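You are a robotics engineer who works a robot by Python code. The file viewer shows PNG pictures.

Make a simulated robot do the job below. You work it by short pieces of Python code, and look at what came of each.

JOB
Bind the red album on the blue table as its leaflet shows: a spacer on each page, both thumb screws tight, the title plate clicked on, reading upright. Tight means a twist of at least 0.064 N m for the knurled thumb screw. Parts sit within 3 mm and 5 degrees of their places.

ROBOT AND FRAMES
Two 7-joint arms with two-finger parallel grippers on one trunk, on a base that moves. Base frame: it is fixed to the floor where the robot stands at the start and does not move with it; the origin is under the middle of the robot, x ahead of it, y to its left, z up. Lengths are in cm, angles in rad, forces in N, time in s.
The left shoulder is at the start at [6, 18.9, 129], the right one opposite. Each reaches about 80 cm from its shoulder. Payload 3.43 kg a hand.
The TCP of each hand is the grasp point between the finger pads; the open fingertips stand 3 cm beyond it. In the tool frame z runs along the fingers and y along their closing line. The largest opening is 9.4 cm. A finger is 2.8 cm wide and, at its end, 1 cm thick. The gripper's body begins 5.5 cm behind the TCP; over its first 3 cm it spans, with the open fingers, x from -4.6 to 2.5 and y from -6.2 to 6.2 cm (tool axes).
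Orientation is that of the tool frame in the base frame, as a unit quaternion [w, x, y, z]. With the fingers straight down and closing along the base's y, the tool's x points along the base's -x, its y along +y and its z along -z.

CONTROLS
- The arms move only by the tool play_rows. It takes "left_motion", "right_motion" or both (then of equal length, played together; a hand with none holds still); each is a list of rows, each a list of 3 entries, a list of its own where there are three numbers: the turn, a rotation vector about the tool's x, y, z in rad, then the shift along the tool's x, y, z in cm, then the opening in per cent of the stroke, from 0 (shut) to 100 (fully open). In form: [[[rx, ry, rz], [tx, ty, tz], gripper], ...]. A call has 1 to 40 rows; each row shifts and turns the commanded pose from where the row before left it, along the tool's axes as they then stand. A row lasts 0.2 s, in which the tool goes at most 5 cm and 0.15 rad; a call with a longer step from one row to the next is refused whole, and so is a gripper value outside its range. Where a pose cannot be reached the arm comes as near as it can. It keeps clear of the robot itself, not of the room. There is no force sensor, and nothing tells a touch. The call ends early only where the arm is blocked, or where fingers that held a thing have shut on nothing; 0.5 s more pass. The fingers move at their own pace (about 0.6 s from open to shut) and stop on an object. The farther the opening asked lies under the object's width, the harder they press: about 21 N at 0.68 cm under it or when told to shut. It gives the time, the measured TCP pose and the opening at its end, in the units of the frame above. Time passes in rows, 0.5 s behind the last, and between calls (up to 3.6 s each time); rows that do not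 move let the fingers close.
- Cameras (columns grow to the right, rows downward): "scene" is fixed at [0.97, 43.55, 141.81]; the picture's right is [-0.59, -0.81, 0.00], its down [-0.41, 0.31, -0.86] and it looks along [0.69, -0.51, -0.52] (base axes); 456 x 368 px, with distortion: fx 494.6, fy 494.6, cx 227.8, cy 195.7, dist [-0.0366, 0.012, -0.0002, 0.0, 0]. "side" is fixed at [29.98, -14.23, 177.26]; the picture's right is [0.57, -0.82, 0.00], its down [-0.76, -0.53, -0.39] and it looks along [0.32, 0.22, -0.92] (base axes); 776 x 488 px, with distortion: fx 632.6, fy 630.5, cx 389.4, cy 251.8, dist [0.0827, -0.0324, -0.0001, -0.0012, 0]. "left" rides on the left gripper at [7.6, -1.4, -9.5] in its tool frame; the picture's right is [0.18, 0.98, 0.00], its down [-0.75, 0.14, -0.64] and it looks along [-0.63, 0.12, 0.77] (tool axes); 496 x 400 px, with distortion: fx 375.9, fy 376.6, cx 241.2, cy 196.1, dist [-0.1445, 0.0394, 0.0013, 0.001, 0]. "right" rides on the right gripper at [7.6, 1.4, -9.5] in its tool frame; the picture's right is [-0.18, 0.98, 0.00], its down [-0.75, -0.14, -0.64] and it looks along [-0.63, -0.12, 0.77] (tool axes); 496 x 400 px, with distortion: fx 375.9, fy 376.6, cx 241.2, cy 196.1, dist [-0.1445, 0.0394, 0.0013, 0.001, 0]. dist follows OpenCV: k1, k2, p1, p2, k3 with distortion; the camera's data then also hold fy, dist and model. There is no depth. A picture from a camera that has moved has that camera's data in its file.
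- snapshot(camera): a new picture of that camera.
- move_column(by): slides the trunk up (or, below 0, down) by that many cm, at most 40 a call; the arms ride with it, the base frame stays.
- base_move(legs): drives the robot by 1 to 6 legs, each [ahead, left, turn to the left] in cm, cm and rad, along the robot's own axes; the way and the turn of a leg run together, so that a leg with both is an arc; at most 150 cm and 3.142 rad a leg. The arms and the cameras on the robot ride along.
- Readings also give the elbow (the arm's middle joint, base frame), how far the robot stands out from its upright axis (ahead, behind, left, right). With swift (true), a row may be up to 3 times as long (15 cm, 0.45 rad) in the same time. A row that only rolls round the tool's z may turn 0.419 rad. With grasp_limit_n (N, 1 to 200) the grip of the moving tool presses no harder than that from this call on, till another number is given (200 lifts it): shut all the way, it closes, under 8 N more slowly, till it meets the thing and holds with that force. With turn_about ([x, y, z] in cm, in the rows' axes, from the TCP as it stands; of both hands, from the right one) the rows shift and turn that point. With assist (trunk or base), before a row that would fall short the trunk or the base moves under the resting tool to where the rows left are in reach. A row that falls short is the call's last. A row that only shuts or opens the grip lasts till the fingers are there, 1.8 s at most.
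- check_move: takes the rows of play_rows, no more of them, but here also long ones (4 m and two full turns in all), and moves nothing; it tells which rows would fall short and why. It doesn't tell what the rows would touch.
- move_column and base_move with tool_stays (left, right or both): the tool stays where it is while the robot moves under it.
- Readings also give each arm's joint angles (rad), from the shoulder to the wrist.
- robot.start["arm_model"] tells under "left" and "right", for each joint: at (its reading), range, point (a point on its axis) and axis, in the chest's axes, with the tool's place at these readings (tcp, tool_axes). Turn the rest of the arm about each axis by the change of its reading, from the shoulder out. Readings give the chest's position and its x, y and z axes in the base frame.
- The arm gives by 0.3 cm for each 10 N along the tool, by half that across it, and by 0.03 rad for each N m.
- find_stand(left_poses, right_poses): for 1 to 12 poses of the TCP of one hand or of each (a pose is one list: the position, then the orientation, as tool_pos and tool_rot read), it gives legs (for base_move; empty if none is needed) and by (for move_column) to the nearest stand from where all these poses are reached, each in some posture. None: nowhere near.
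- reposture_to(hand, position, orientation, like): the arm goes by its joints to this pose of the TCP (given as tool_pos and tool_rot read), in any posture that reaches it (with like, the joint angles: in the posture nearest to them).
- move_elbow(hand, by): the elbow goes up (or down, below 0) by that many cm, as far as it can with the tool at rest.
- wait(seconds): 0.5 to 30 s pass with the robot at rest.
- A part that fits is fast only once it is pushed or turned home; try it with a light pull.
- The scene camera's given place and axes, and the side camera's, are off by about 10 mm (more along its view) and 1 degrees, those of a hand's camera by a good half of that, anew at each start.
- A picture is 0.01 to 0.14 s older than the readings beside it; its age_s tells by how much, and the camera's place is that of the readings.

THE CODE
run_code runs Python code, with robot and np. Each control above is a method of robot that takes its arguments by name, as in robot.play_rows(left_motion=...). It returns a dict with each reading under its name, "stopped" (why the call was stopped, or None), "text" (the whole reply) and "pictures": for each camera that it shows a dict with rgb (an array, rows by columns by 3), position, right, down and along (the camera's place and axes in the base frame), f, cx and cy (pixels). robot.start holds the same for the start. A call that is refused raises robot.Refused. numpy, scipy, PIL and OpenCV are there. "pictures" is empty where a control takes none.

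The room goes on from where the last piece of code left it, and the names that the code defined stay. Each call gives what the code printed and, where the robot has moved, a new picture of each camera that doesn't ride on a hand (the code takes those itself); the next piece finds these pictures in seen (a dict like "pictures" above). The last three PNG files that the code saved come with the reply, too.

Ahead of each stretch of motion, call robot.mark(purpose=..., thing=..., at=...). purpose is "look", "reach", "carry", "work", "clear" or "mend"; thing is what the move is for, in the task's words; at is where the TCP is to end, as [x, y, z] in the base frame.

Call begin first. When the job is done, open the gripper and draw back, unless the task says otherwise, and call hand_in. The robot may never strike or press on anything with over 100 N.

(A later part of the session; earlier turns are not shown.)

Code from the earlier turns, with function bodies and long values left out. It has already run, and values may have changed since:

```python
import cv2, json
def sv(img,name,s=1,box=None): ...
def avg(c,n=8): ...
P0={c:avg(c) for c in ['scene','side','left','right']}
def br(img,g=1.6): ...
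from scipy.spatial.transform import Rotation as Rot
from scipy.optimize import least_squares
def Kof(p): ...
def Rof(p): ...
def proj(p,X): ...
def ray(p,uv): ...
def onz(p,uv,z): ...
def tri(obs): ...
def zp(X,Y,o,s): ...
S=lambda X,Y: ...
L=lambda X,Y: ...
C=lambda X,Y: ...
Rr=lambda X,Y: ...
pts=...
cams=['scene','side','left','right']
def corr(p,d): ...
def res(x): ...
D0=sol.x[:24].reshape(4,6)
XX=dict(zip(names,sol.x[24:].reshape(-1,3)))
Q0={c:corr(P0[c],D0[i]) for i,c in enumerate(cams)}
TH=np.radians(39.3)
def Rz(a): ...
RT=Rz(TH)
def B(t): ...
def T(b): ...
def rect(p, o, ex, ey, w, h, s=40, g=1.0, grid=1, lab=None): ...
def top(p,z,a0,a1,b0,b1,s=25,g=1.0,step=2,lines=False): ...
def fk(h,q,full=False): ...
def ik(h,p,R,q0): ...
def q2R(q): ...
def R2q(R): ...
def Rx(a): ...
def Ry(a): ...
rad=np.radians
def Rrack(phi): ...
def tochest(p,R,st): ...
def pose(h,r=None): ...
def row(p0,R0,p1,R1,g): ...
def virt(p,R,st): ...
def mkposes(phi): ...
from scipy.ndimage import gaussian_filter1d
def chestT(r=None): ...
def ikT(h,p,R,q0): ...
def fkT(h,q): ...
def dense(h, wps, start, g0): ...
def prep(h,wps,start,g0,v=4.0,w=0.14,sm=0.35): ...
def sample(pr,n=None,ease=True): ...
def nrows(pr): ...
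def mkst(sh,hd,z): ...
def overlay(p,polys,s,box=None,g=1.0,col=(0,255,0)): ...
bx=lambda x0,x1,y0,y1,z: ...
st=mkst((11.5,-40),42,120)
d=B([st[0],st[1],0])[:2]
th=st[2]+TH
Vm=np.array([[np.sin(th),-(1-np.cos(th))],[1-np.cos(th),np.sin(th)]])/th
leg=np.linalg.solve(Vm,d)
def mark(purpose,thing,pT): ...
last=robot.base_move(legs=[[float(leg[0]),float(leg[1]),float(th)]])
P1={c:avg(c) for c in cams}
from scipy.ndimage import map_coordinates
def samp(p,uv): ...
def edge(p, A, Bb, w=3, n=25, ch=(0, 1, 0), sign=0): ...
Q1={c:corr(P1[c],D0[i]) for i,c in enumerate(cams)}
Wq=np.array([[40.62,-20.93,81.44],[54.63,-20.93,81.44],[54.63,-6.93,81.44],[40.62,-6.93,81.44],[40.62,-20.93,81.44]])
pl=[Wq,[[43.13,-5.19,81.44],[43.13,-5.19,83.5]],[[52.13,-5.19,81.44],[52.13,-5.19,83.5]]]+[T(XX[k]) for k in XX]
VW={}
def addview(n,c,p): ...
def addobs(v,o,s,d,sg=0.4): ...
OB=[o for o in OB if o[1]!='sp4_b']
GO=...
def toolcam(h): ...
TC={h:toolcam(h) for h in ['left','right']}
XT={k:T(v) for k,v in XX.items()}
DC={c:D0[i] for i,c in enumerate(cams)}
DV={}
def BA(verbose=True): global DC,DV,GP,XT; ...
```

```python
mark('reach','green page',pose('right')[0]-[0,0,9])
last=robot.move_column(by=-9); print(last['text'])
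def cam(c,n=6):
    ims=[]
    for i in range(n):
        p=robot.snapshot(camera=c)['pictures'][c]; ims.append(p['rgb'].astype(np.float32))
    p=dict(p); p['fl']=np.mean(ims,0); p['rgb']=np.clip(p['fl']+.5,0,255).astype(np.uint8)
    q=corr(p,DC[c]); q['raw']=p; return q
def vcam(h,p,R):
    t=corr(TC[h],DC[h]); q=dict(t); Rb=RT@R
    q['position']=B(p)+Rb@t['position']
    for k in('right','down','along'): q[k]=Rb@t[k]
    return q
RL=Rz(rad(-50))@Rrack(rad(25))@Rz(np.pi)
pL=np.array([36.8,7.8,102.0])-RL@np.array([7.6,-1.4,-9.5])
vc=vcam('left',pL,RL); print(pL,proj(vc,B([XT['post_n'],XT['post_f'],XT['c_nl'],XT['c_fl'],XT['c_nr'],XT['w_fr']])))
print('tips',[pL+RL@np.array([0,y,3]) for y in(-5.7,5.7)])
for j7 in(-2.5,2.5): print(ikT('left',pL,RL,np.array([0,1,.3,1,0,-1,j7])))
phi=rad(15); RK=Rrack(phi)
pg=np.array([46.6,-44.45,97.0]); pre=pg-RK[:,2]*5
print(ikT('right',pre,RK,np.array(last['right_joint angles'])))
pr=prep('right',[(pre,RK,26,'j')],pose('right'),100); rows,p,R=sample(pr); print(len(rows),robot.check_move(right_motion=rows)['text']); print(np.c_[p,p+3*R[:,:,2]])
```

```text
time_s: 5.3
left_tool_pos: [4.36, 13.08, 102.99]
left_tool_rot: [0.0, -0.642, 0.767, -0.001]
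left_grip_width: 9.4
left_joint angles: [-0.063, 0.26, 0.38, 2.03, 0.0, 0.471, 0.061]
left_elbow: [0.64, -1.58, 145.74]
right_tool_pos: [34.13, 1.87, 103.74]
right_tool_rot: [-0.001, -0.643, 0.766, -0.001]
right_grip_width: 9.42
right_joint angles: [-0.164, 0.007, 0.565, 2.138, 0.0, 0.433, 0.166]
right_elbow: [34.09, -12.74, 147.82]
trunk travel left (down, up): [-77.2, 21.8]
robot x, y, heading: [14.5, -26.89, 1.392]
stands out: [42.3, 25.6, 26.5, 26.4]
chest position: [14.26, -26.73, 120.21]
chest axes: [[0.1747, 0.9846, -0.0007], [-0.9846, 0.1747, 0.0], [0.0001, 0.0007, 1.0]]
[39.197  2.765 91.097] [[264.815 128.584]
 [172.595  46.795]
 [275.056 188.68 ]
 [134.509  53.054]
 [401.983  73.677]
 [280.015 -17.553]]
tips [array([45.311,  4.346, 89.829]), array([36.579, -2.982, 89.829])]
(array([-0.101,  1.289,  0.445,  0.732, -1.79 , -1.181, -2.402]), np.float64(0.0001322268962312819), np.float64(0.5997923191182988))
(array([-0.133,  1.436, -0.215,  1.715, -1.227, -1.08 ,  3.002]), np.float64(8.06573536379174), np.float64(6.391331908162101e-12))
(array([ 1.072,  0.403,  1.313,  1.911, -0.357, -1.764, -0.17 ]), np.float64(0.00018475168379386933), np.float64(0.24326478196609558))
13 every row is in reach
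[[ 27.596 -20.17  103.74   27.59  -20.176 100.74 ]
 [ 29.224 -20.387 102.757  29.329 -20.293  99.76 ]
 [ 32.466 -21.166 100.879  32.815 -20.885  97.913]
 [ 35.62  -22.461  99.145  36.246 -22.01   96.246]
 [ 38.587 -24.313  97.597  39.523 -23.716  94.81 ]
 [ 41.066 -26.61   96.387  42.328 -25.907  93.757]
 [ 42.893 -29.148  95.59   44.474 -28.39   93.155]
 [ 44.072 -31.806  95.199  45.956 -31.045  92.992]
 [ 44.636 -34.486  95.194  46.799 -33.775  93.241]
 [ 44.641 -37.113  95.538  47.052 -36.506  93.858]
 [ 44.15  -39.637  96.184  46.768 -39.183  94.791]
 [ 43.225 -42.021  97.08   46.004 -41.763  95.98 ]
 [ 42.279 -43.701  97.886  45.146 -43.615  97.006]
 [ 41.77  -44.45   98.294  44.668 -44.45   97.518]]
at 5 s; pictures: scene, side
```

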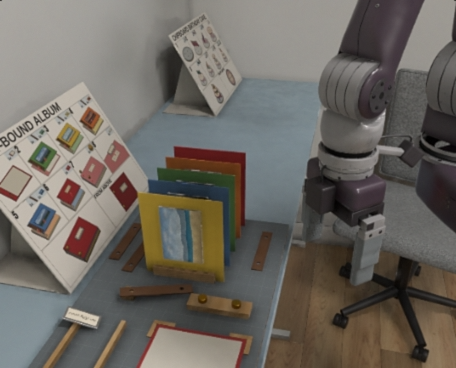

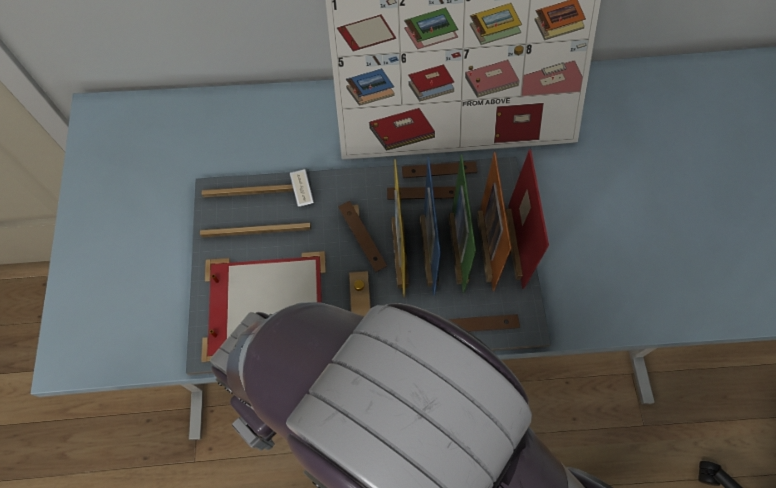

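```python
def boxpts(x0,x1,y0,y1,z0,z1,d=0.7):
    g=[np.linspace(a,b,max(2,int(np.ceil((b-a)/d))+1)) for a,b in((x0,x1),(y0,y1),(z0,z1))]
    G=np.stack(np.meshgrid(*g,indexing='ij'),-1); m=np.zeros(G.shape[:3],bool); m[[0,-1]]=1; m[:,[0,-1]]=1; m[:,:,[0,-1]]=1
    return G[m]
def handpts(h,w):
    sg=1 if h=='right' else -1; an=np.linspace(0,6.28,20)
    return dict(fing=np.vstack([boxpts(-1.4,1.4,w/2,w/2+1,0,3),boxpts(-1.4,1.4,-w/2-1,-w/2,0,3),boxpts(-1.4,1.4,w/2,w/2+1.5,-6.5,0),boxpts(-1.4,1.4,-w/2-1.5,-w/2,-6.5,0)]),
      body=np.vstack([boxpts(-2.5,2.5,-5.2,5.2,-10,-5.5,1),boxpts(-4.6,-2.5,-2.3,2.3,-10,-5.5,1)]),
      cam=boxpts(6.3,11,1.5*sg-2,1.5*sg+2,-13,-8.3,1.2),
      wrist=np.array([[4.5*np.cos(a),4.5*np.sin(a),z] for a in an for z in np.arange(-25,-10,1.5)]))
OBS={'table':(36.5,90,-120,30,76,80.8),'y':(46.8,62,-35.15,-34.4,80,98.6),'b':(46.8,62,-40,-39.2,80,98.6),'g':(46.8,62,-44.9,-44.05,80,98.6),'o':(46.8,62,-49.75,-48.85,80,98.6),'r':(46.8,62,-54.55,-54.1,80,98.6),
'racks':(48.3,60.5,-55.5,-33.9,80,83.2),'holder':(40.4,51.6,-29.6,-26.4,80,82.7),'posts':(42.6,52.3,-5.6,-4.9,80,83.55),'rails':(60,69,-20.5,-2.3,80,82.5),'plate':(64.4,70.5,-21.3,-17.5,80,83.6),'sp1':(51.5,64.3,-32.8,-25.2,80,83),'album':(39.9,55,-21.7,-4,80,81.2)}
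HELD={'left':None,'right':None}; GR={'left':100,'right':100}; CMD={h:pose(h) for h in('left','right')}
def clear(h,ps,Rs,gs):
    out={}
    for i in range(len(ps)-1):
        for t in(.5,1):
            p=ps[i]+(ps[i+1]-ps[i])*t; R=Rs[i]@Rot.from_rotvec(t*Rot.from_matrix(Rs[i].T@Rs[i+1]).as_rotvec()).as_matrix()
            w=max(gs[i]*.094,last[h+'_grip_width'] if gs[i]==0 else 0); hp=handpts(h,w)
            if HELD[h] is not None: hp['held']=HELD[h]
            for part,X in hp.items():
                X=X@R.T+p
                for k,b in OBS.items():
                    q=np.maximum(np.array(b[::2])-X,X-np.array(b[1::2])); d=(np.linalg.norm(np.maximum(q,0),axis=1)+np.minimum(q.max(1),0)).min()
                    if d<2.5 and d<out.get((k,part),(9,))[0]: out[(k,part)]=(round(float(d),2),i+1)
                m=(X[:,1]<-25)&(X[:,1]>-64)
                if m.any():
                    d=((73.0-X[m,0])*.85+(X[m,2]-81)*.52).min()
                    if d<2.5 and d<out.get(('leaflet',part),(9,))[0]: out[('leaflet',part)]=(round(float(d),2),i+1)
    return out
def plan(v=4.0,w=0.14,sm=.35,n=None,ease=True,**hands):
    prs={h:prep(h,wp,CMD[h],GR[h],v,w,sm) for h,wp in hands.items()}
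    n=n or max(nrows(pr) for pr in prs.values()); out={}
    for h,pr in prs.items():
        rows,p,R=sample(pr,n,ease); out[h]=(rows,p,R); print(h,n,'rows; near:',clear(h,p,R,[r[2] for r in rows]))
    if n<=40: print(robot.check_move(**{h+'_motion':o[0] for h,o in out.items()})['text'])
    return out
def play(pl,hold=0,**kw):
    global last
    last=robot.play_rows(**{h+'_motion':o[0]+[[[0,0,0],[0,0,0],o[0][-1][2]]]*hold for h,o in pl.items()},**kw)
    if last['stopped'] or 'short' in last['text']: print('STOP',last['stopped'],last['text'])
    for h,(rows,p,R) in pl.items():
        CMD[h]=(p[-1],R[-1]); GR[h]=rows[-1][2]; stat(h)
def stat(h):
    a,b=pose(h); print(h,'at',a,'err',a-CMD[h][0],'roterr',Rot.from_matrix(b@CMD[h][1].T).as_rotvec(),'grip',last[h+'_grip_width'],'q',last[h+'_joint angles'],'chest z',last['chest position'][2])
_ikT=ikT
def ikT(h,p,R,q0):
    q0=np.array(q0,float); best=None
    for d in(0,-2,2):
        q=q0.copy(); q[6]+=d; s=_ikT(h,p,R,q)
        if best is None or s[1]<best[1]-.05: best=s
        if best[1]<.05: break
    return best
pre=pg-RK[:,2]*4.3+[0,0,.8]
pl=plan(right=[(pre,RK,26,'o')],left=[(pL+[-1.5,1.5,4],RL,100,'j'),(pL,RL,100)])
print(np.c_[pl['left'][1],pl['right'][1]])
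```

```text
right 35 rows; near: {('g', 'fing'): (1.5, 35), ('b', 'fing'): (2.23, 33)}
left 35 rows; near: {}
right hand would fall short: row 13, 14, 15, 16, 17, 18, 19, 20, 21, 22, 23, 24, 25, 26, 27, 28, 29, 30, 31, 32, 33, 34 (row 13: the arm would meet the robot's body; short by 0.7 cm and 0.035 rad; another posture of the arm reaches the last pose; with assist the robot looks for a place from which the rows are in reach)
[[ 11.659   7.36  102.99   27.596 -20.17  103.74 ]
 [ 12.342   8.172 102.818  27.829 -20.551 103.664]
 [ 13.741   9.747 102.505  28.296 -21.316 103.512]
 [ 15.19   11.226 102.249  28.766 -22.084 103.359]
 [ 16.684  12.6   102.046  29.238 -22.856 103.206]
 [ 18.213  13.861 101.889  29.712 -23.63  103.052]
 [ 19.769  15.003 101.775  30.186 -24.405 102.898]
 [ 21.342  16.021 101.698  30.661 -25.182 102.744]
 [ 22.923  16.91  101.651  31.136 -25.959 102.589]
 [ 24.501  17.667 101.629  31.611 -26.735 102.435]
 [ 26.068  18.29  101.626  32.086 -27.511 102.281]
 [ 27.612  18.776 101.635  32.559 -28.284 102.127]
 [ 29.123  19.127 101.651  33.03  -29.055 101.974]
 [ 30.592  19.342 101.667  33.5   -29.823 101.821]
 [ 32.008  19.423 101.678  33.967 -30.586 101.669]
 [ 33.361  19.374 101.677  34.431 -31.345 101.518]
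 [ 34.642  19.197 101.66   34.892 -32.099 101.368]
 [ 35.841  18.898 101.62   35.35  -32.847 101.22 ]
 [ 36.948  18.483 101.552  35.803 -33.589 101.072]
 [ 37.956  17.957 101.453  36.253 -34.324 100.926]
 [ 38.855  17.328 101.317  36.698 -35.052 100.781]
 [ 39.638  16.605 101.14   37.139 -35.772 100.638]
 [ 40.297  15.796 100.919  37.575 -36.485 100.496]
 [ 40.826  14.912 100.652  38.006 -37.19  100.356]
 [ 41.217  13.962 100.336  38.432 -37.886 100.218]
 [ 41.467  12.958  99.969  38.853 -38.574 100.081]
 [ 41.568  11.911  99.55   39.268 -39.254  99.946]
 [ 41.518  10.834  99.079  39.679 -39.925  99.813]
 [ 41.313   9.74   98.556  40.084 -40.588  99.681]
 [ 40.951   8.64   97.983  40.485 -41.242  99.551]
 [ 40.429   7.55   97.363  40.88  -41.888  99.422]
 [ 39.747   6.481  96.697  41.27  -42.526  99.295]
 [ 38.905   5.449  95.991  41.654 -43.155  99.17 ]
 [ 38.035   4.34   94.924  42.034 -43.776  99.047]
 [ 38.743   3.223  92.315  42.316 -44.236  98.956]
 [ 39.197   2.765  91.097  42.447 -44.45   98.913]]
at 5 s; pictures: scene, side
```

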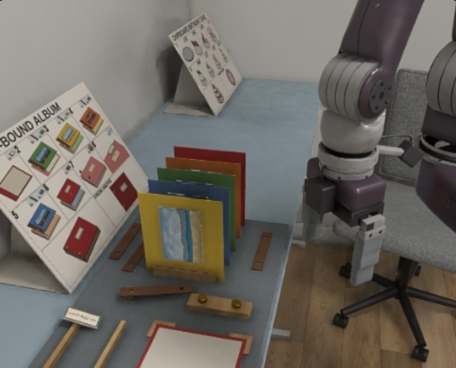

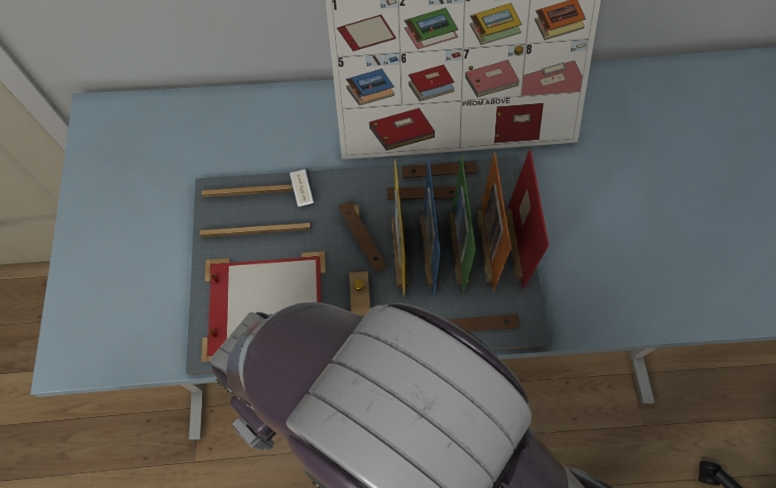

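```python
cL=np.array([35.8,8.5,101.5]); v=np.array([47.2,-5.25,83.3])-cL; v/=np.linalg.norm(v)
for psi in (0,25,40,55):
    R_=Rot.from_rotvec(-v*rad(psi)).as_matrix()@Rz(rad(-50))@Rrack(rad(25))@Rz(np.pi); p_=cL-R_@np.array([7.6,-1.4,-9.5])
    print(psi,R_[:,2],p_,_ikT('left',p_,R_,np.array([0,1,.3,1,1.3,.8,.7])),proj(vcam('left',p_,R_),B([XT['post_n'],XT['post_f']])).ravel(),[p_+R_@np.array([0,y,3]) for y in(-5.7,5.7)])
Ps,Rs,Gs=dense('right',[(pre,RK,26,'j')],CMD['right'],100)
for mid in ([42,-30,98],[43,-30,99],[41,-30,96]):
    pl=plan(right=[(mid,Rs[20].as_matrix(),55,'o'),(pre,RK,26,'o')],sm=.8)
```

```text
0 [ 0.583 -0.694 -0.423] [38.197  3.465 90.597] (array([-0.125,  1.449, -0.214,  1.427,  1.466,  0.96 ,  0.527]), np.float64(3.5641677301025765), np.float64(1.1102230246251565e-16)) [262.592 108.65  171.147  29.404] [array([44.311,  5.046, 89.329]), array([35.579, -2.282, 89.329])]
25 [ 0.68  -0.581 -0.447] [37.491  2.015 91.25 ] (array([-0.133,  0.968,  0.765,  0.892,  1.571,  0.96 ,  0.922]), np.float64(1.4398581770004588), np.float64(1.1102230246251565e-16)) [243.093 124.374 192.383  13.498] [array([42.384,  4.912, 88.223]), array([36.681, -4.365, 91.594])]
40 [ 0.716 -0.504 -0.483] [37.377  1.15  91.832] (array([-0.145,  0.851,  0.986,  0.769,  1.623,  0.944,  1.16 ]), np.float64(0.000277141307545355), np.float64(0.015451412502756279)) [228.961 129.307 207.768   9.164] [array([41.188,  4.451, 87.822]), array([37.865, -5.175, 92.947])]
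55 [ 0.732 -0.428 -0.53 ] [37.508  0.361 92.511] (array([-0.19 ,  0.724,  1.089,  0.799,  1.703,  0.834,  1.373]), np.float64(0.000190086896871058), np.float64(0.125499661005398)) [214.045 130.473 223.742   9.214] [array([40.062,  3.738, 87.656]), array([39.346, -5.582, 94.182])]
right 13 rows; near: {('y', 'fing'): (0.77, 7), ('b', 'fing'): (0.71, 9), ('g', 'fing'): (1.0, 11)}
every row is in reach
right 13 rows; near: {('y', 'fing'): (-0.03, 7), ('b', 'fing'): (0.23, 9), ('g', 'fing'): (0.93, 11)}
every row is in reach
right 13 rows; near: {('y', 'fing'): (1.57, 7), ('b', 'fing'): (1.2, 9), ('g', 'fing'): (1.09, 11)}
every row is in reach
at 5 s; pictures: scene, side
```

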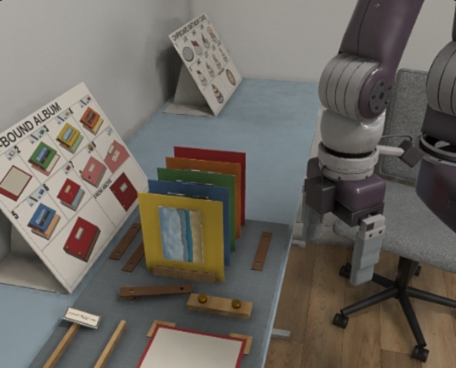

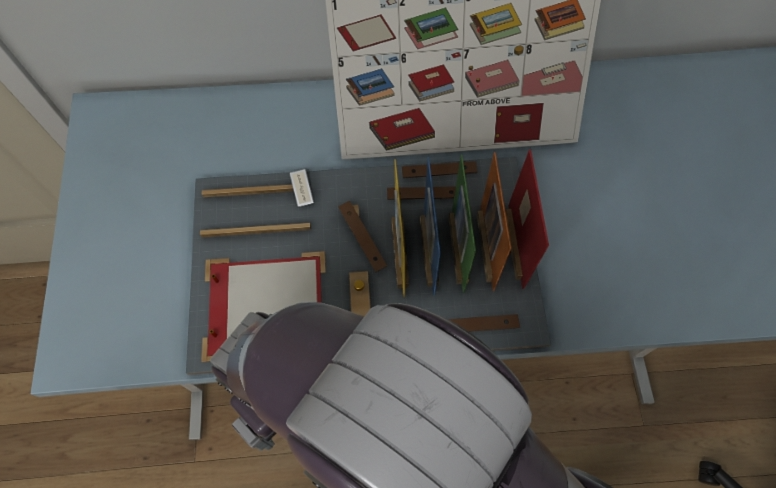

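```python
tc=corr(TC['left'],DC['left'])
for cL,un,uf in [([36.5,8,100.5],(335,175),(300,55)),([36.5,8,100.5],(335,175),(325,50)),([37.5,8,99.5],(335,185),(310,50))]:
    cL=np.array(cL); W=[XT['post_n']-cL,XT['post_f']-cL]; W=[w/np.linalg.norm(w) for w in W]
    R_=Rot.align_vectors(W,[ray(tc,un),ray(tc,uf)])[0].as_matrix(); p_=cL-R_@tc['position']
    print(R_[:,2],p_,_ikT('left',p_,R_,np.array([0,1,.3,1,1.3,.8,.7])),proj(vcam('left',p_,R_),B([XT[k] for k in('post_n','post_f','c_nl','c_fl','c_nr')])).round(),p_+3*R_[:,2],Rot.from_matrix(R_.T@CMD['left'][1]).magnitude())
print(proj(tc,[[1.4,1,3],[1.4,1.5,0],[1.4,1.5,-3],[1.4,-1,3]]))
pL,RL=p_,R_
pl=plan(right=[([40.5,-30,96],Rs[20].as_matrix(),55,'o'),(pre,RK,26,'o')],left=[(pL,RL,0)],sm=.8)
```

```text
[ 0.828 -0.316 -0.464] [40.602  2.995 88.727] (array([-0.197,  0.954,  1.064,  0.571,  1.908,  0.807,  0.775]), np.float64(0.0001801324946496296), np.float64(0.15287566412062747)) [[336. 177.]
 [299.  52.]
 [308. 240.]
 [261.  39.]
 [490. 216.]] [43.085  2.047 87.337] 2.3860097821462913
[ 0.809 -0.221 -0.544] [39.977  2.875 88.579] (array([-0.237,  0.845,  1.129,  0.641,  2.007,  0.672,  0.863]), np.float64(0.0005237545662574602), np.float64(0.28746969497895314)) [[335. 178.]
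 [325.  47.]
 [295. 233.]
 [290.  26.]
 [478. 246.]] [42.405  2.213 86.946] 2.541517239576101
[ 0.814 -0.293 -0.502] [41.121  2.514 87.784] (array([-0.225,  0.975,  1.036,  0.58 ,  1.922,  0.748,  0.881]), np.float64(0.00014774375498462764), np.float64(0.21178845989058415)) [[335. 186.]
 [310.  49.]
 [299. 247.]
 [271.  30.]
 [482. 237.]] [43.563  1.634 86.279] 2.470836130356313
[[271.804 121.41 ]
 [292.71  166.418]
 [305.232 228.694]
 [222.634 113.093]]
right 20 rows; near: {('y', 'fing'): (1.89, 12), ('b', 'fing'): (1.42, 15), ('g', 'fing'): (1.18, 18)}
left 20 rows; near: {}
every row is in reach
at 5 s; pictures: scene, side
```

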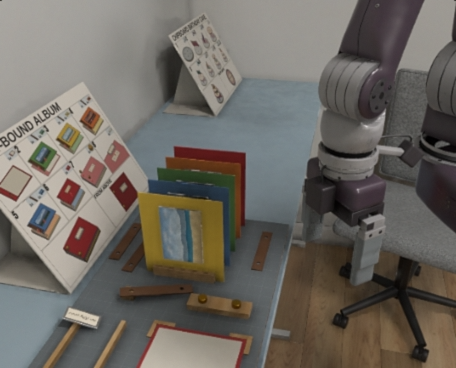

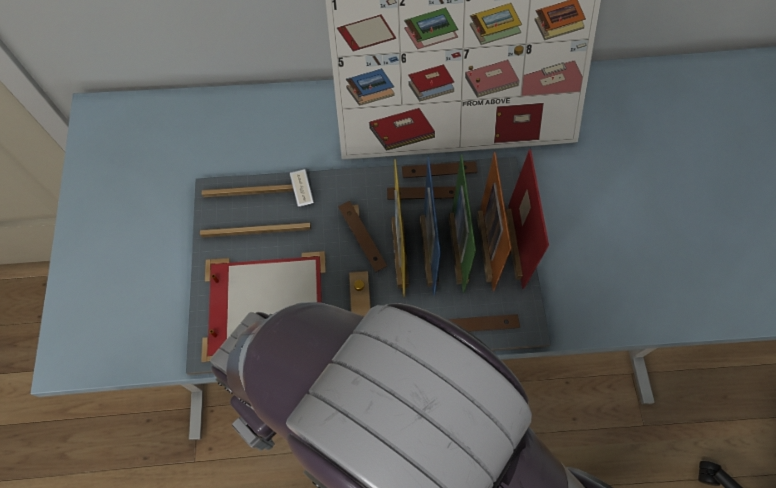

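```python
pL=pL+[-0.3,0.5,0.4]
pl=plan(left=[(pL,RL,0)]); mark('look','posts of the album',pL); play(pl)
mid=Rs[20].as_matrix()
pl=plan(right=[([40.5,-30,96],mid,55,'o'),(pre,RK,26,'o')],sm=.8); mark('reach','green page',pg); play(pl); stat('left')
cl=cam('left'); cr=cam('right'); cs=cam('side')
al=[XT[k] for k in XT]
sv(overlay(cl,al,3),'a.png'); sv(overlay(cr,al+[[XT[c+'_tf'],XT[c+'_tn'],XT[c+'_tn']*.6+.4*XT[c+'_bn']] for c in 'bgo'],3),'b.png')
```

```text
left 20 rows; near: {}
every row is in reach
left at [40.622  3.245 88.13 ] err [-0.199  0.231 -0.054] roterr [ 0.001 -0.001  0.002] grip 0.0 q [-0.204, 1.159, 0.424, 1.208, 2.08, 0.843, 0.628] chest z 120.16
right 13 rows; near: {('y', 'fing'): (1.95, 8), ('b', 'fing'): (1.45, 9), ('g', 'fing'): (1.18, 11)}
every row is in reach
right at [ 42.443 -44.612  98.96 ] err [-0.004 -0.162  0.047] roterr [-0.003  0.003 -0.   ] grip 2.6 q [1.056, 0.183, 1.445, 1.873, -0.333, -1.646, -0.122] chest z 119.69
left at [40.65   3.183 88.07 ] err [-0.172  0.17  -0.114] roterr [-0.     0.002  0.002] grip 0.0 q [-0.204, 1.15, 0.422, 1.215, 2.079, 0.841, 0.634] chest z 119.69
Traceback (most recent call last):
  File "code18", line 8, in <module>
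    sv(overlay(cl,al,3),'a.png'); sv(overlay(cr,al+[[XT[c+'_tf'],XT[c+'_tn'],XT[c+'_tn']*.6+.4*XT[c+'_bn']] for c in 'bgo'],3),'b.png')
                                     ~~~~~~~^^^^^^^^^^^^^^^^^^^^^^^^^^^^^^^^^^^^^^^^^^^^^^^^^^^^^^^^^^^^^^^^^^^^^^^^^^^^^^^^^^
  File "code10", line 18, in overlay
    if len(uv)==1: cv2.drawMarker(im,tuple(int(round(x)) for x in uv[0]),col,0,9,1)
                   ~~~~~~~~~~~~~~^^^^^^^^^^^^^^^^^^^^^^^^^^^^^^^^^^^^^^^^^^^^^^^^^^
cv2.error: OpenCV(4.12.0) :-1: error: (-5:Bad argument) in function 'drawMarker'
> Overload resolution failed:
>  - Can't parse 'position'. Sequence item with index 0 has a wrong type
>  - Can't parse 'position'. Sequence item with index 0 has a wrong type
at 14 s; pictures: scene, side, a.png
```

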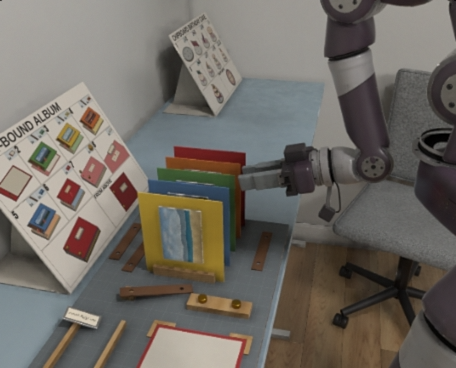

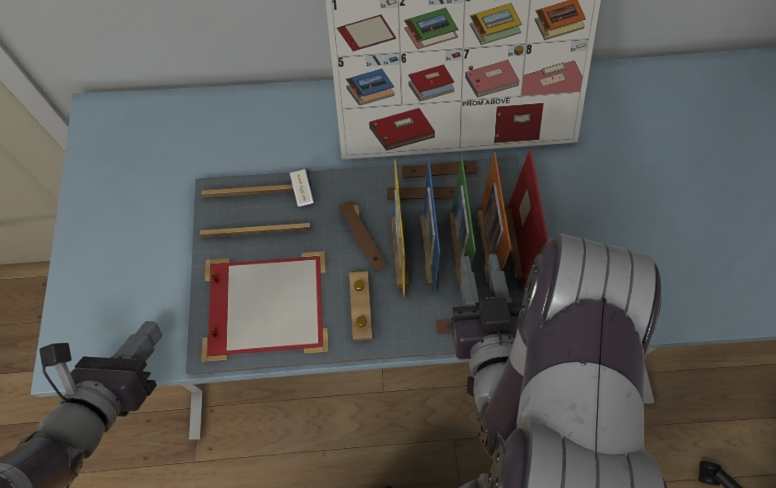

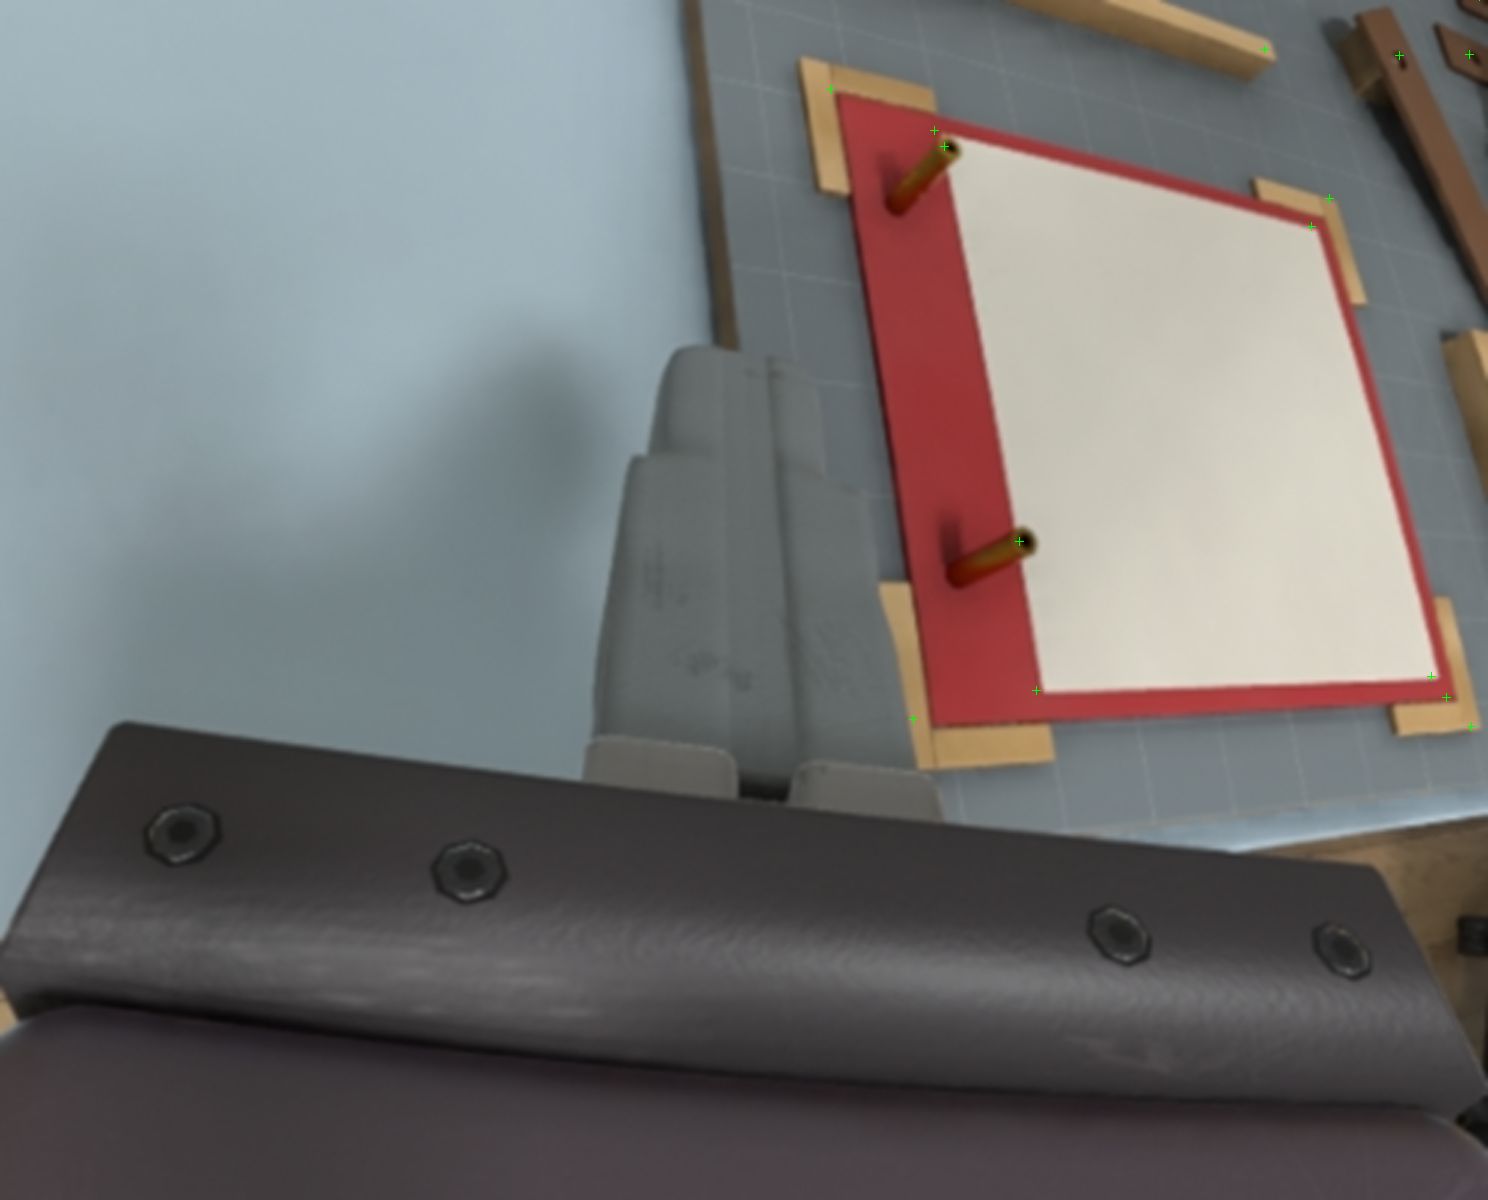

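```python
def overlay(p,polys,s,box=None,g=1.0,col=(0,255,0)):
    im=br(p['rgb'],g); x0,y0=(box[:2] if box else (0,0))
    if box: im=im[box[1]:box[3],box[0]:box[2]]
    im=cv2.resize(np.ascontiguousarray(im),None,fx=s,fy=s,interpolation=cv2.INTER_CUBIC)
    for pl in polys:
        X=np.atleast_2d(pl)
        if len(X)>1: X=np.vstack([np.linspace(X[i],X[i+1],8) for i in range(len(X)-1)])
        X=B(X); d=X-p['position']; ok=d@p['along']/np.linalg.norm(d,axis=1)>.68
        if not ok.any(): continue
        uv=(proj(p,X[ok])-[x0,y0]+.5)*s-.5
        if len(X)==1: cv2.drawMarker(im,tuple(int(round(x)) for x in uv[0]),col,0,9,1)
        else: cv2.polylines(im,[np.round(uv*16).astype(np.int32)],False,col,1,cv2.LINE_AA,4)
    return im
cl2=cam('left',16); cs2=cam('side',10); cr2=cr; cc2=cam('scene')
sv(overlay(cr,al+[[XT[c+'_tf'],XT[c+'_tn'],XT[c+'_tn']*.6+.4*XT[c+'_bn']] for c in 'bgo'],3,col=(255,0,255)),'b.png')
sv(overlay(cl2,[],5,(255,0,496,265),1.15),'a.png')
sv(overlay(cs2,[],9,(195,245,335,370),1.5),'c.png')
```

```text
at 14 s; pictures: b.png, a.png, c.png
```

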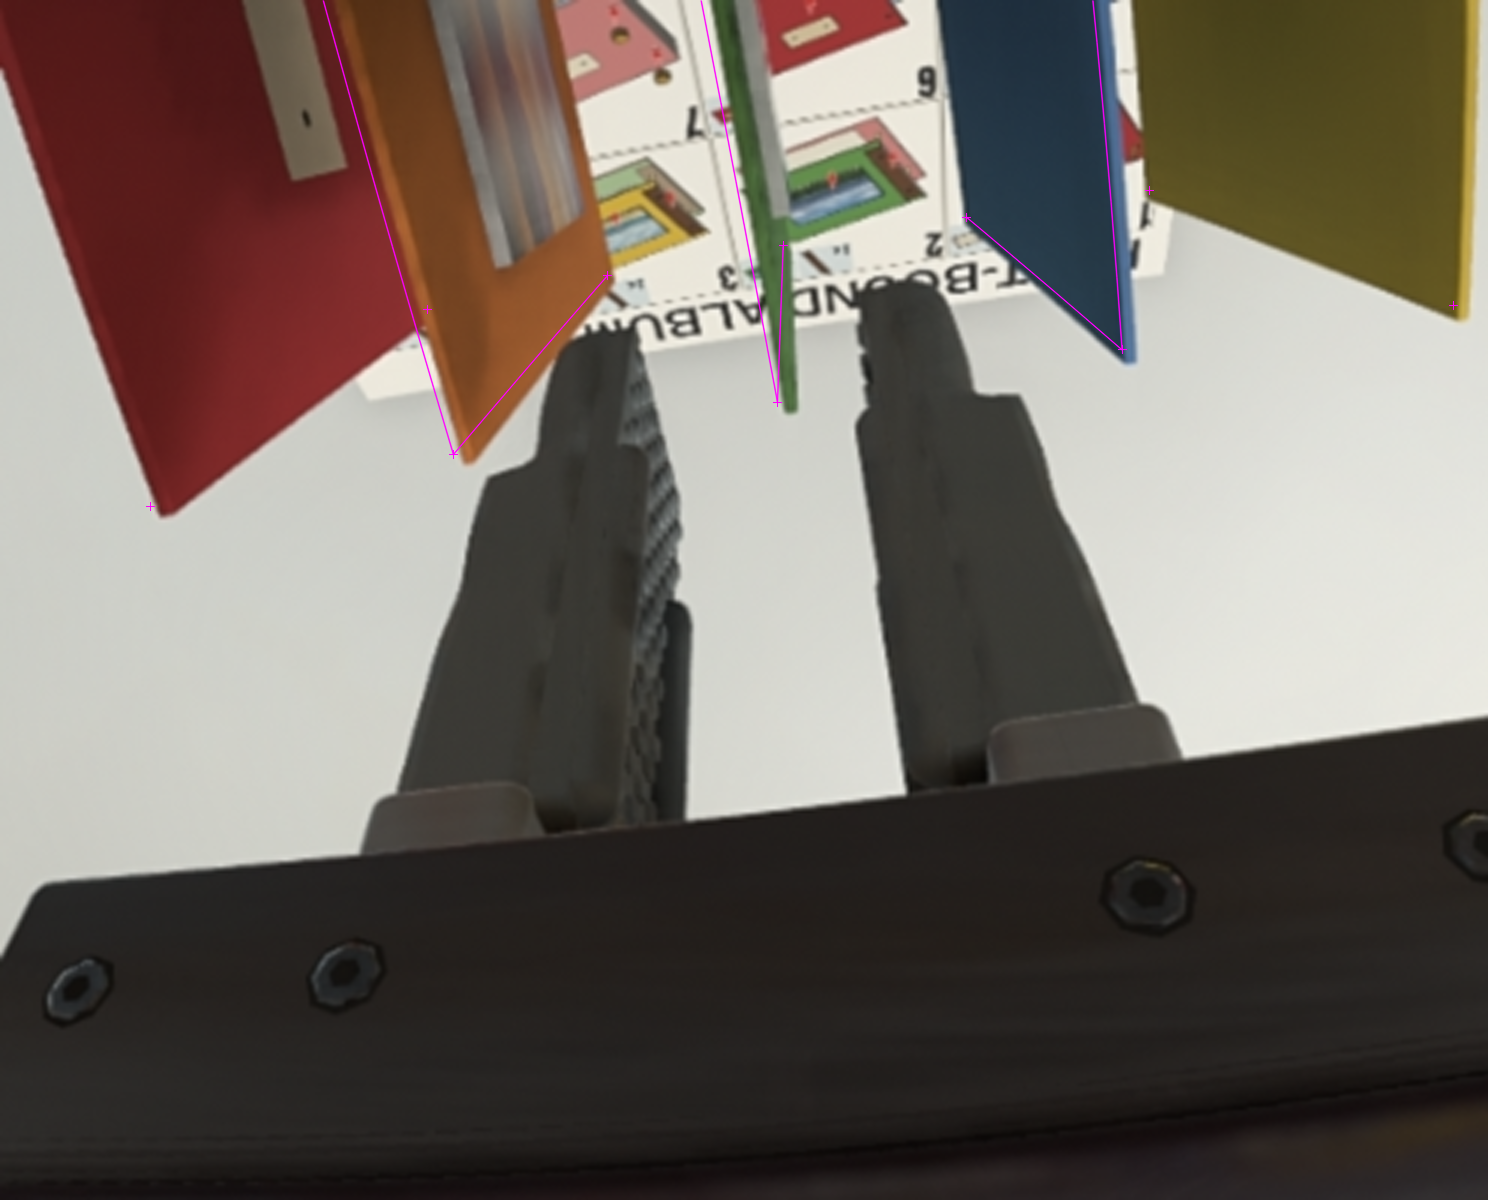

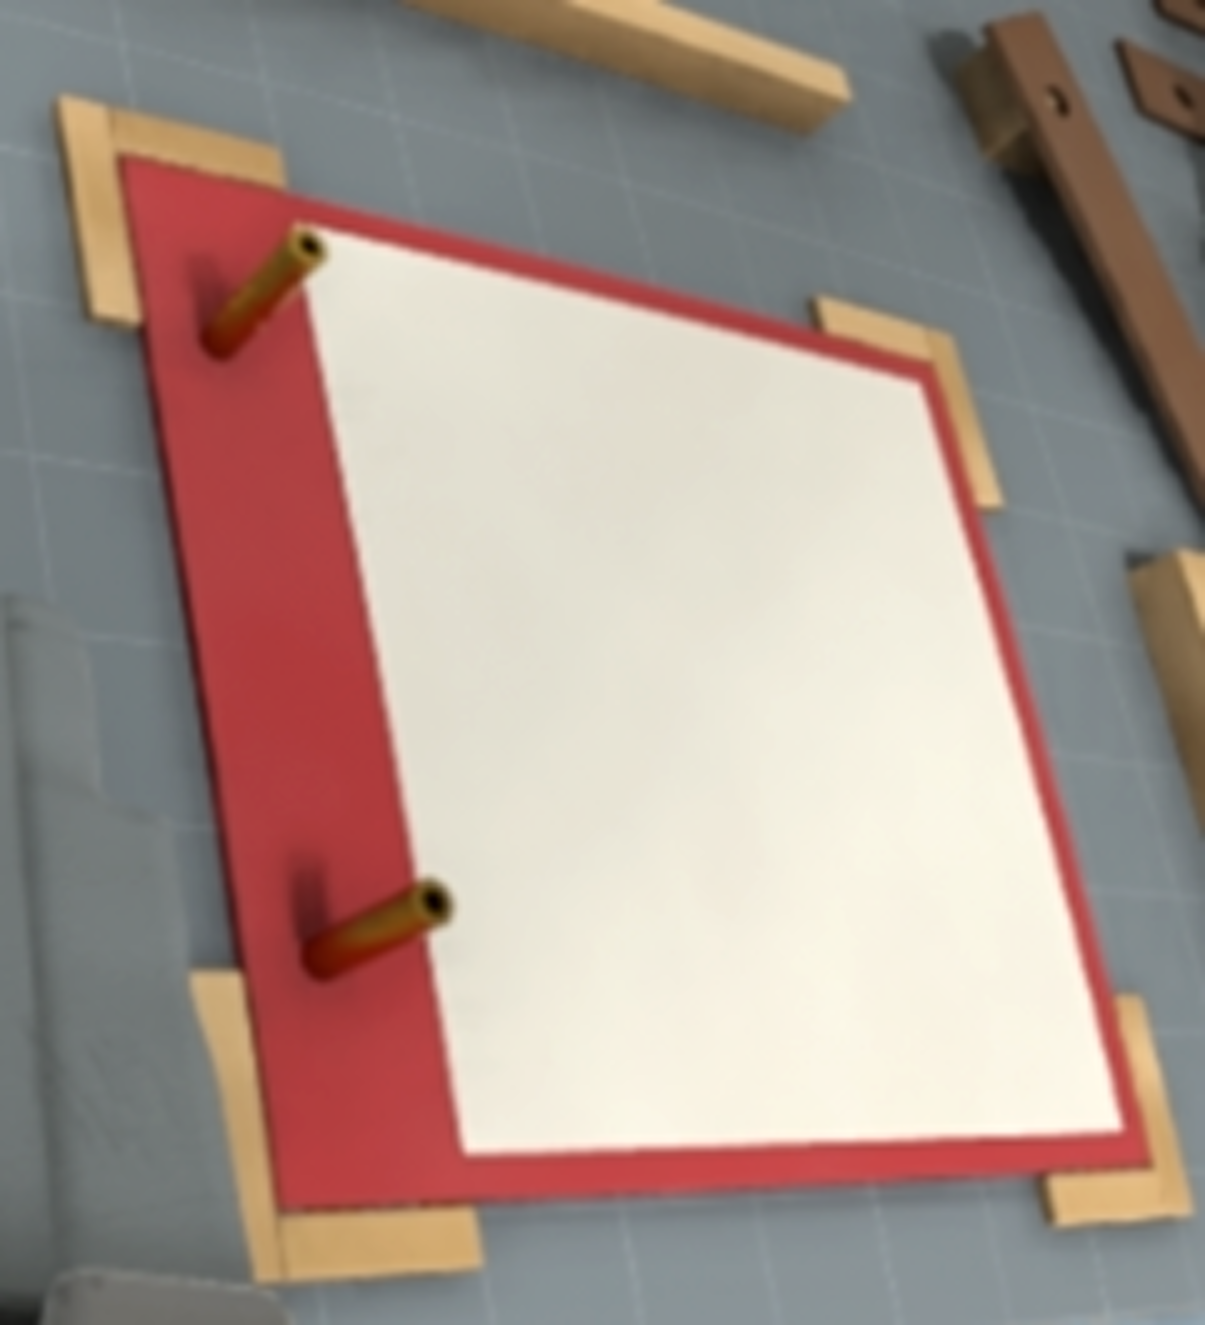

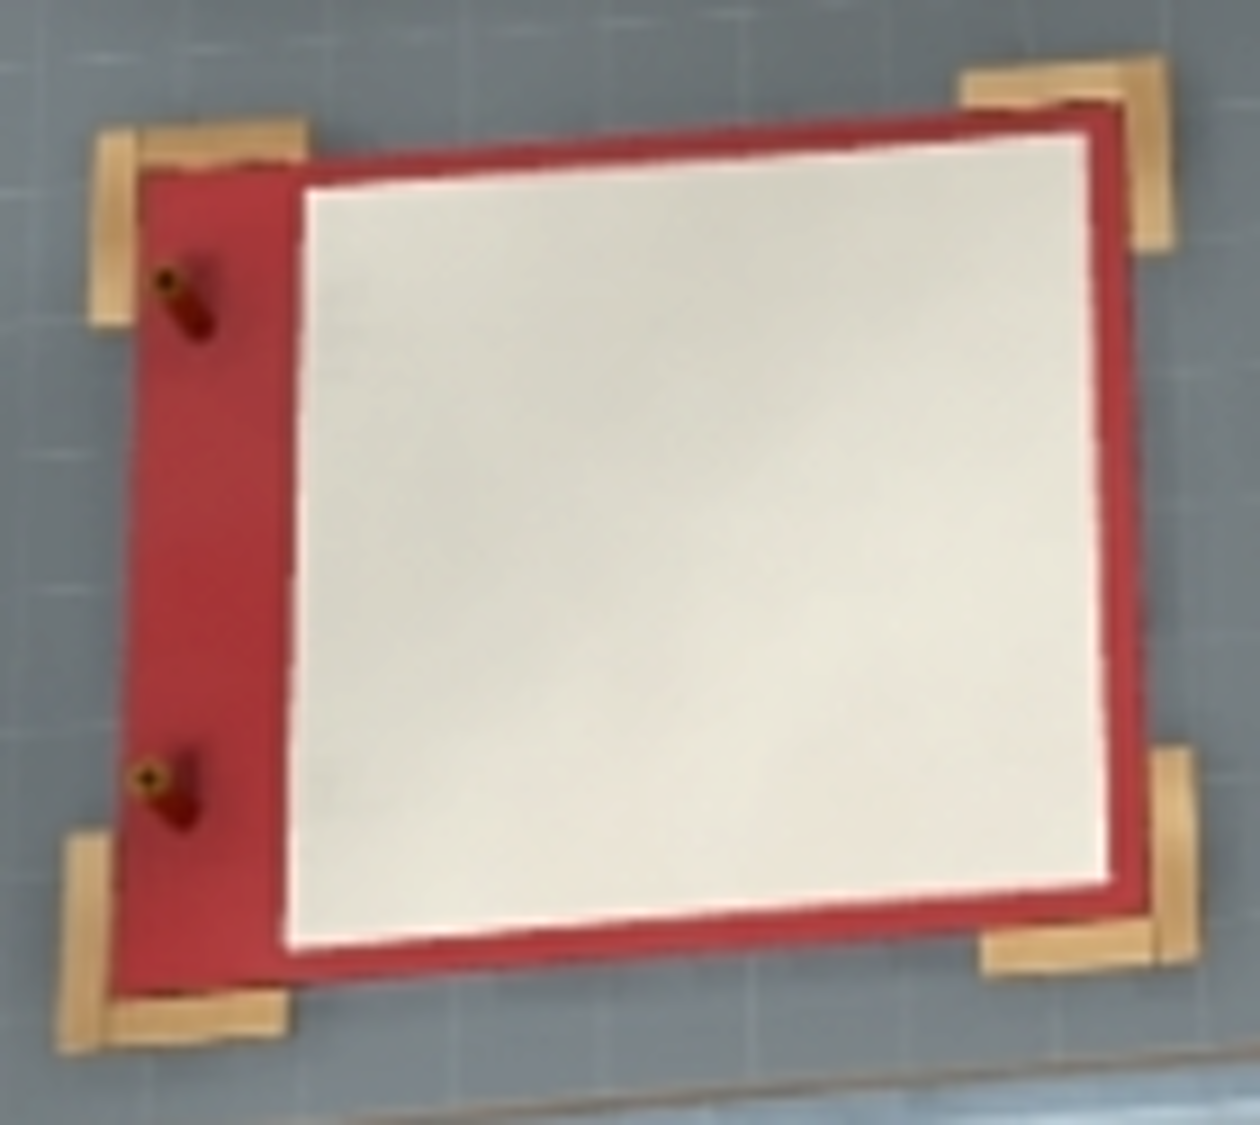

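```python
addview('left2','left',cl2['raw']); addview('right2','right',cr2['raw'])
addobs('left2',(255,0),5,dict(post_n=(434,902),post_f=(310,245),w_nl=(463,1156),w_fl=(294,222),w_fr=(921,383),w_nr=(1124,1130),c_nl=(281,1210),c_fl=(121,155),c_nr=(1153,1164),jig_nr=(1193,1213),jig_fr=(949,335),sp1_b=(1058,100),sp4_a=(1186,94),jig_nl=(256,1281),jig_fl=(59,95),jig_nl2=(484,1267),jig_fl2=(91,317),jig_fl3=(279,148),jig_fr2=(817,296)))
OB=[o for o in OB if not(o[0]=='side0' and o[1] in('post_n','w_nl','w_nr','w_fr','c_nl','c_nr'))]
addobs('side0',(195,245),9,dict(post_n=(148,778),post_f=(166,280)),.2)
addobs('side0',(195,245),9,dict(w_nl=(284,952),w_fl=(306,188),w_fr=(1087,130),w_nr=(1111,882),c_nl=(110,1000),c_nr=(1149,911),c_fl=(141,172),jig_nl=(56,1051),jig_fl=(99,133),jig_nl2=(288,1031),jig_fl2=(90,327),jig_fl3=(306,119),jig_fr2=(961,71)))
addobs('right2',(0,0),3,dict(g_tn=(790,413),b_tn=(1130,363),o_tn=(469,464),r_tn=(166,517),y_tn=(1463,322),b_tf=(970,222),o_tf=(609,282),y_tf=(1151,199)),.6)
BA()
```

```text
scene0 rms 0.27  []
side0 rms 0.22  []
left0 rms 0.33 [ 0.003  0.033 -0.007 -0.     0.001 -0.001] []
right0 rms 0.15 [ 0.012  0.006  0.004 -0.     0.    -0.001] []
right1 rms 0.21 [-0.011 -0.026  0.03   0.001 -0.001  0.001] []
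left2 rms 0.09 [-0.005  0.007 -0.028  0.    -0.     0.   ] []
right2 rms 0.23 [-0.007  0.007 -0.026 -0.     0.001  0.   ] []
{'scene': array([-0.761,  0.464, -0.544,  0.008,  0.01 ,  0.019]), 'side': array([ 0.018,  0.263, -0.109,  0.004,  0.002,  0.005]), 'left': array([-0.152,  0.062, -1.274,  0.005,  0.01 ,  0.004]), 'right': array([-0.464,  0.19 ,  0.056, -0.007, -0.002, -0.003])} [ 2.463  2.152  3.919 -6.401  1.33   4.775]
b_bn [ 46.79 -39.81  81.05]; b_tf [ 61.7  -39.44  98.74]; b_tn [ 46.74 -39.41  98.76]; c_fl [54.87 -4.16 81.42]; c_nl [39.73 -4.12 81.4 ]; c_nr [ 39.7  -21.68  81.38]; g_bn [ 46.75 -44.68  81.03]; g_tf [ 61.72 -44.27  98.75]; g_tn [ 46.63 -44.23  98.75]; jig_fl [55.82 -3.35 81.31]; jig_fl2 [52.02 -3.34 81.27]; jig_fl3 [55.75 -7.07 81.39]; jig_fr [ 55.73 -22.58  81.35]; jig_fr2 [ 55.74 -18.87  81.35]; jig_nl [38.86 -3.38 81.78]; jig_nl2 [38.9  -7.1  81.32]; jig_nr [ 38.85 -22.53  81.38]; o_bn [ 46.72 -49.49  81.  ]; o_tf [ 61.73 -49.1   98.74]; o_tn [ 46.58 -48.98  98.75]; pl_fl [ 69.67 -17.58  83.69]; pl_fr [ 70.18 -20.09  83.58]; pl_nl [ 64.22 -18.49  81.63]; pl_nr [ 64.83 -21.21  81.52]; post_f [51.85 -5.27 83.72]; post_n [42.84 -5.25 83.72]; r_bn [ 46.66 -54.14  81.11]; r_tf [ 61.74 -54.21  98.75]; r_tn [ 46.57 -54.06  98.76]; rail1 [ 60.35 -20.45  82.13]; screw_f [ 48.78 -27.95  82.93]; screw_n [ 42.82 -27.93  82.93]; sp1_a [ 53.6  -30.89  81.65]; sp1_b [ 61.74 -27.13  82.67]; sp2_a [ 41.35 -41.55  81.45]; sp2_b [ 41.31 -50.56  81.46]; sp3_a [ 69.62 -38.65  81.46]; sp3_b [ 69.7  -47.71  81.47]; sp4_a [ 65.5  -35.61  81.47]; w_fl [54.36 -7.05 81.41]; w_fr [ 54.36 -21.14  81.4 ]; w_nl [40.3 -7.  81.4]; w_nr [ 40.29 -21.06  81.4 ]; y_bn [ 46.7  -34.94  81.18]; y_tf [ 61.74 -34.65  98.75]; y_tn [ 46.71 -34.63  98.78];
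at 14 s; pictures: none, as the robot has not moved
```

```python
def rebase(h,k=1.0):
    a,b=pose(h); CMD[h]=(CMD[h][0]+k*(a-CMD[h][0]),Rot.from_rotvec(k*Rot.from_matrix(b@CMD[h][1].T).as_rotvec()).as_matrix()@CMD[h][1])
def grip(h,g,**kw):
    global last
    last=robot.play_rows(**{h+'_motion':[[[0,0,0],[0,0,0],g]]},**kw); GR[h]=g; print(last['stopped']); stat(h)
def addgrip(pl,h,g):
    pl[h][0].append([[0,0,0],[0,0,0],g]); return pl
OBS['table']=(36.3,90,-120,30,76,81.05); OBS['album']=(39.7,55,-21.7,-4,80,81.4); OBS['posts']=(42.5,52.2,-5.6,-4.9,80,83.75); OBS['holder']=(40.2,51.5,-29.6,-26.3,80,82.95); OBS['racks']=(48.1,60.3,-55.4,-33.8,80,83.4)
for c in 'ybgor': o=OBS[c]; OBS[c]=(46.6,61.8,o[2]+.15,o[3]+.15,80,98.8)
rebase('right',.9)
pg=np.array([46.45,-44.42,97.1])
pl=plan(right=[(pg,RK,22)],v=2.5); mark('reach','green page',pg); play(addgrip(pl,'right',0))
cr=cam('right'); sv(overlay(cr,[],2),'a.png')
```

```text
right 4 rows; near: {('g', 'fing'): (0.48, 3), ('o', 'fing'): (1.72, 3), ('b', 'fing'): (2.04, 4)}
every row is in reach
right at [ 46.571 -44.256  97.33 ] err [0.121 0.164 0.23 ] roterr [ 0.001 -0.002 -0.001] grip 0.53 q [0.96, 0.293, 1.403, 1.709, -0.241, -1.571, -0.063] chest z 119.69
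at 16 s; pictures: scene, side, a.png
```

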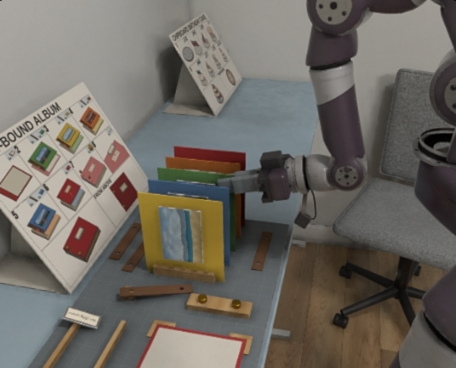

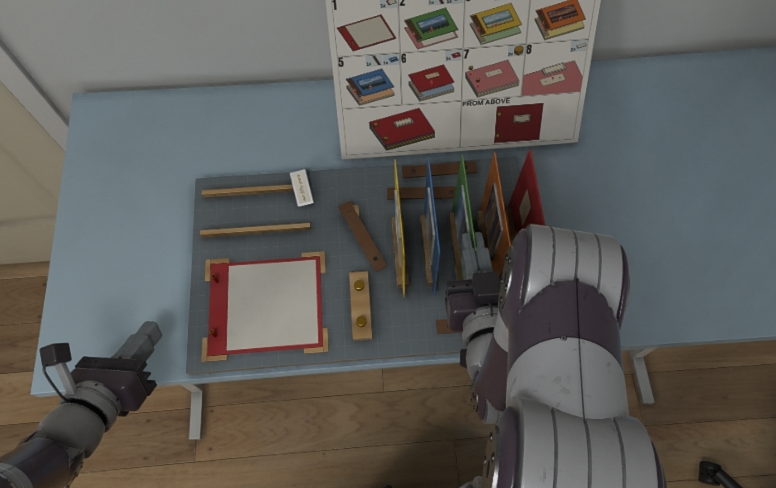

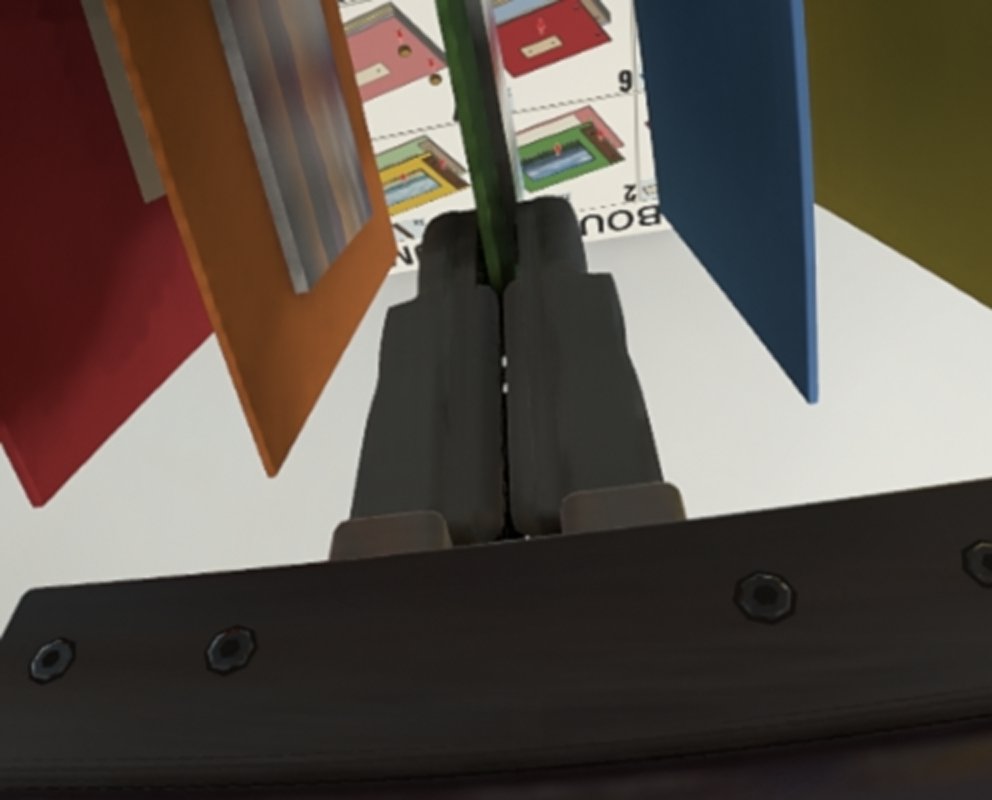

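```python
last=robot.wait(seconds=0.5); stat('right'); stat('left')
cr=cam('right',12); p,R=pose('right')
tl=lambda X:np.array(X)@R.T+p
sv(overlay(cr,[tl([[1.33,0,3],[1.33,0,-4]]),tl([[1.33,0,3],[-1.33,0,3]]),tl([[1.33,-1,3],[1.33,1,3]]),tl([[1.33,-1,0],[1.33,1,0]])],6,(160,0,360,230),2.5,(255,0,255)),'a.png')
```

```text
right at [ 46.565 -44.264  97.33 ] err [0.115 0.156 0.23 ] roterr [ 0.002 -0.002  0.   ] grip 0.53 q [0.96, 0.293, 1.403, 1.709, -0.243, -1.569, -0.063] chest z 119.69
left at [40.651  3.169 88.07 ] err [-0.17   0.155 -0.114] roterr [-0.     0.002  0.002] grip 0.0 q [-0.204, 1.15, 0.422, 1.215, 2.079, 0.841, 0.634] chest z 119.69
at 16 s; pictures: scene, side, a.png
```

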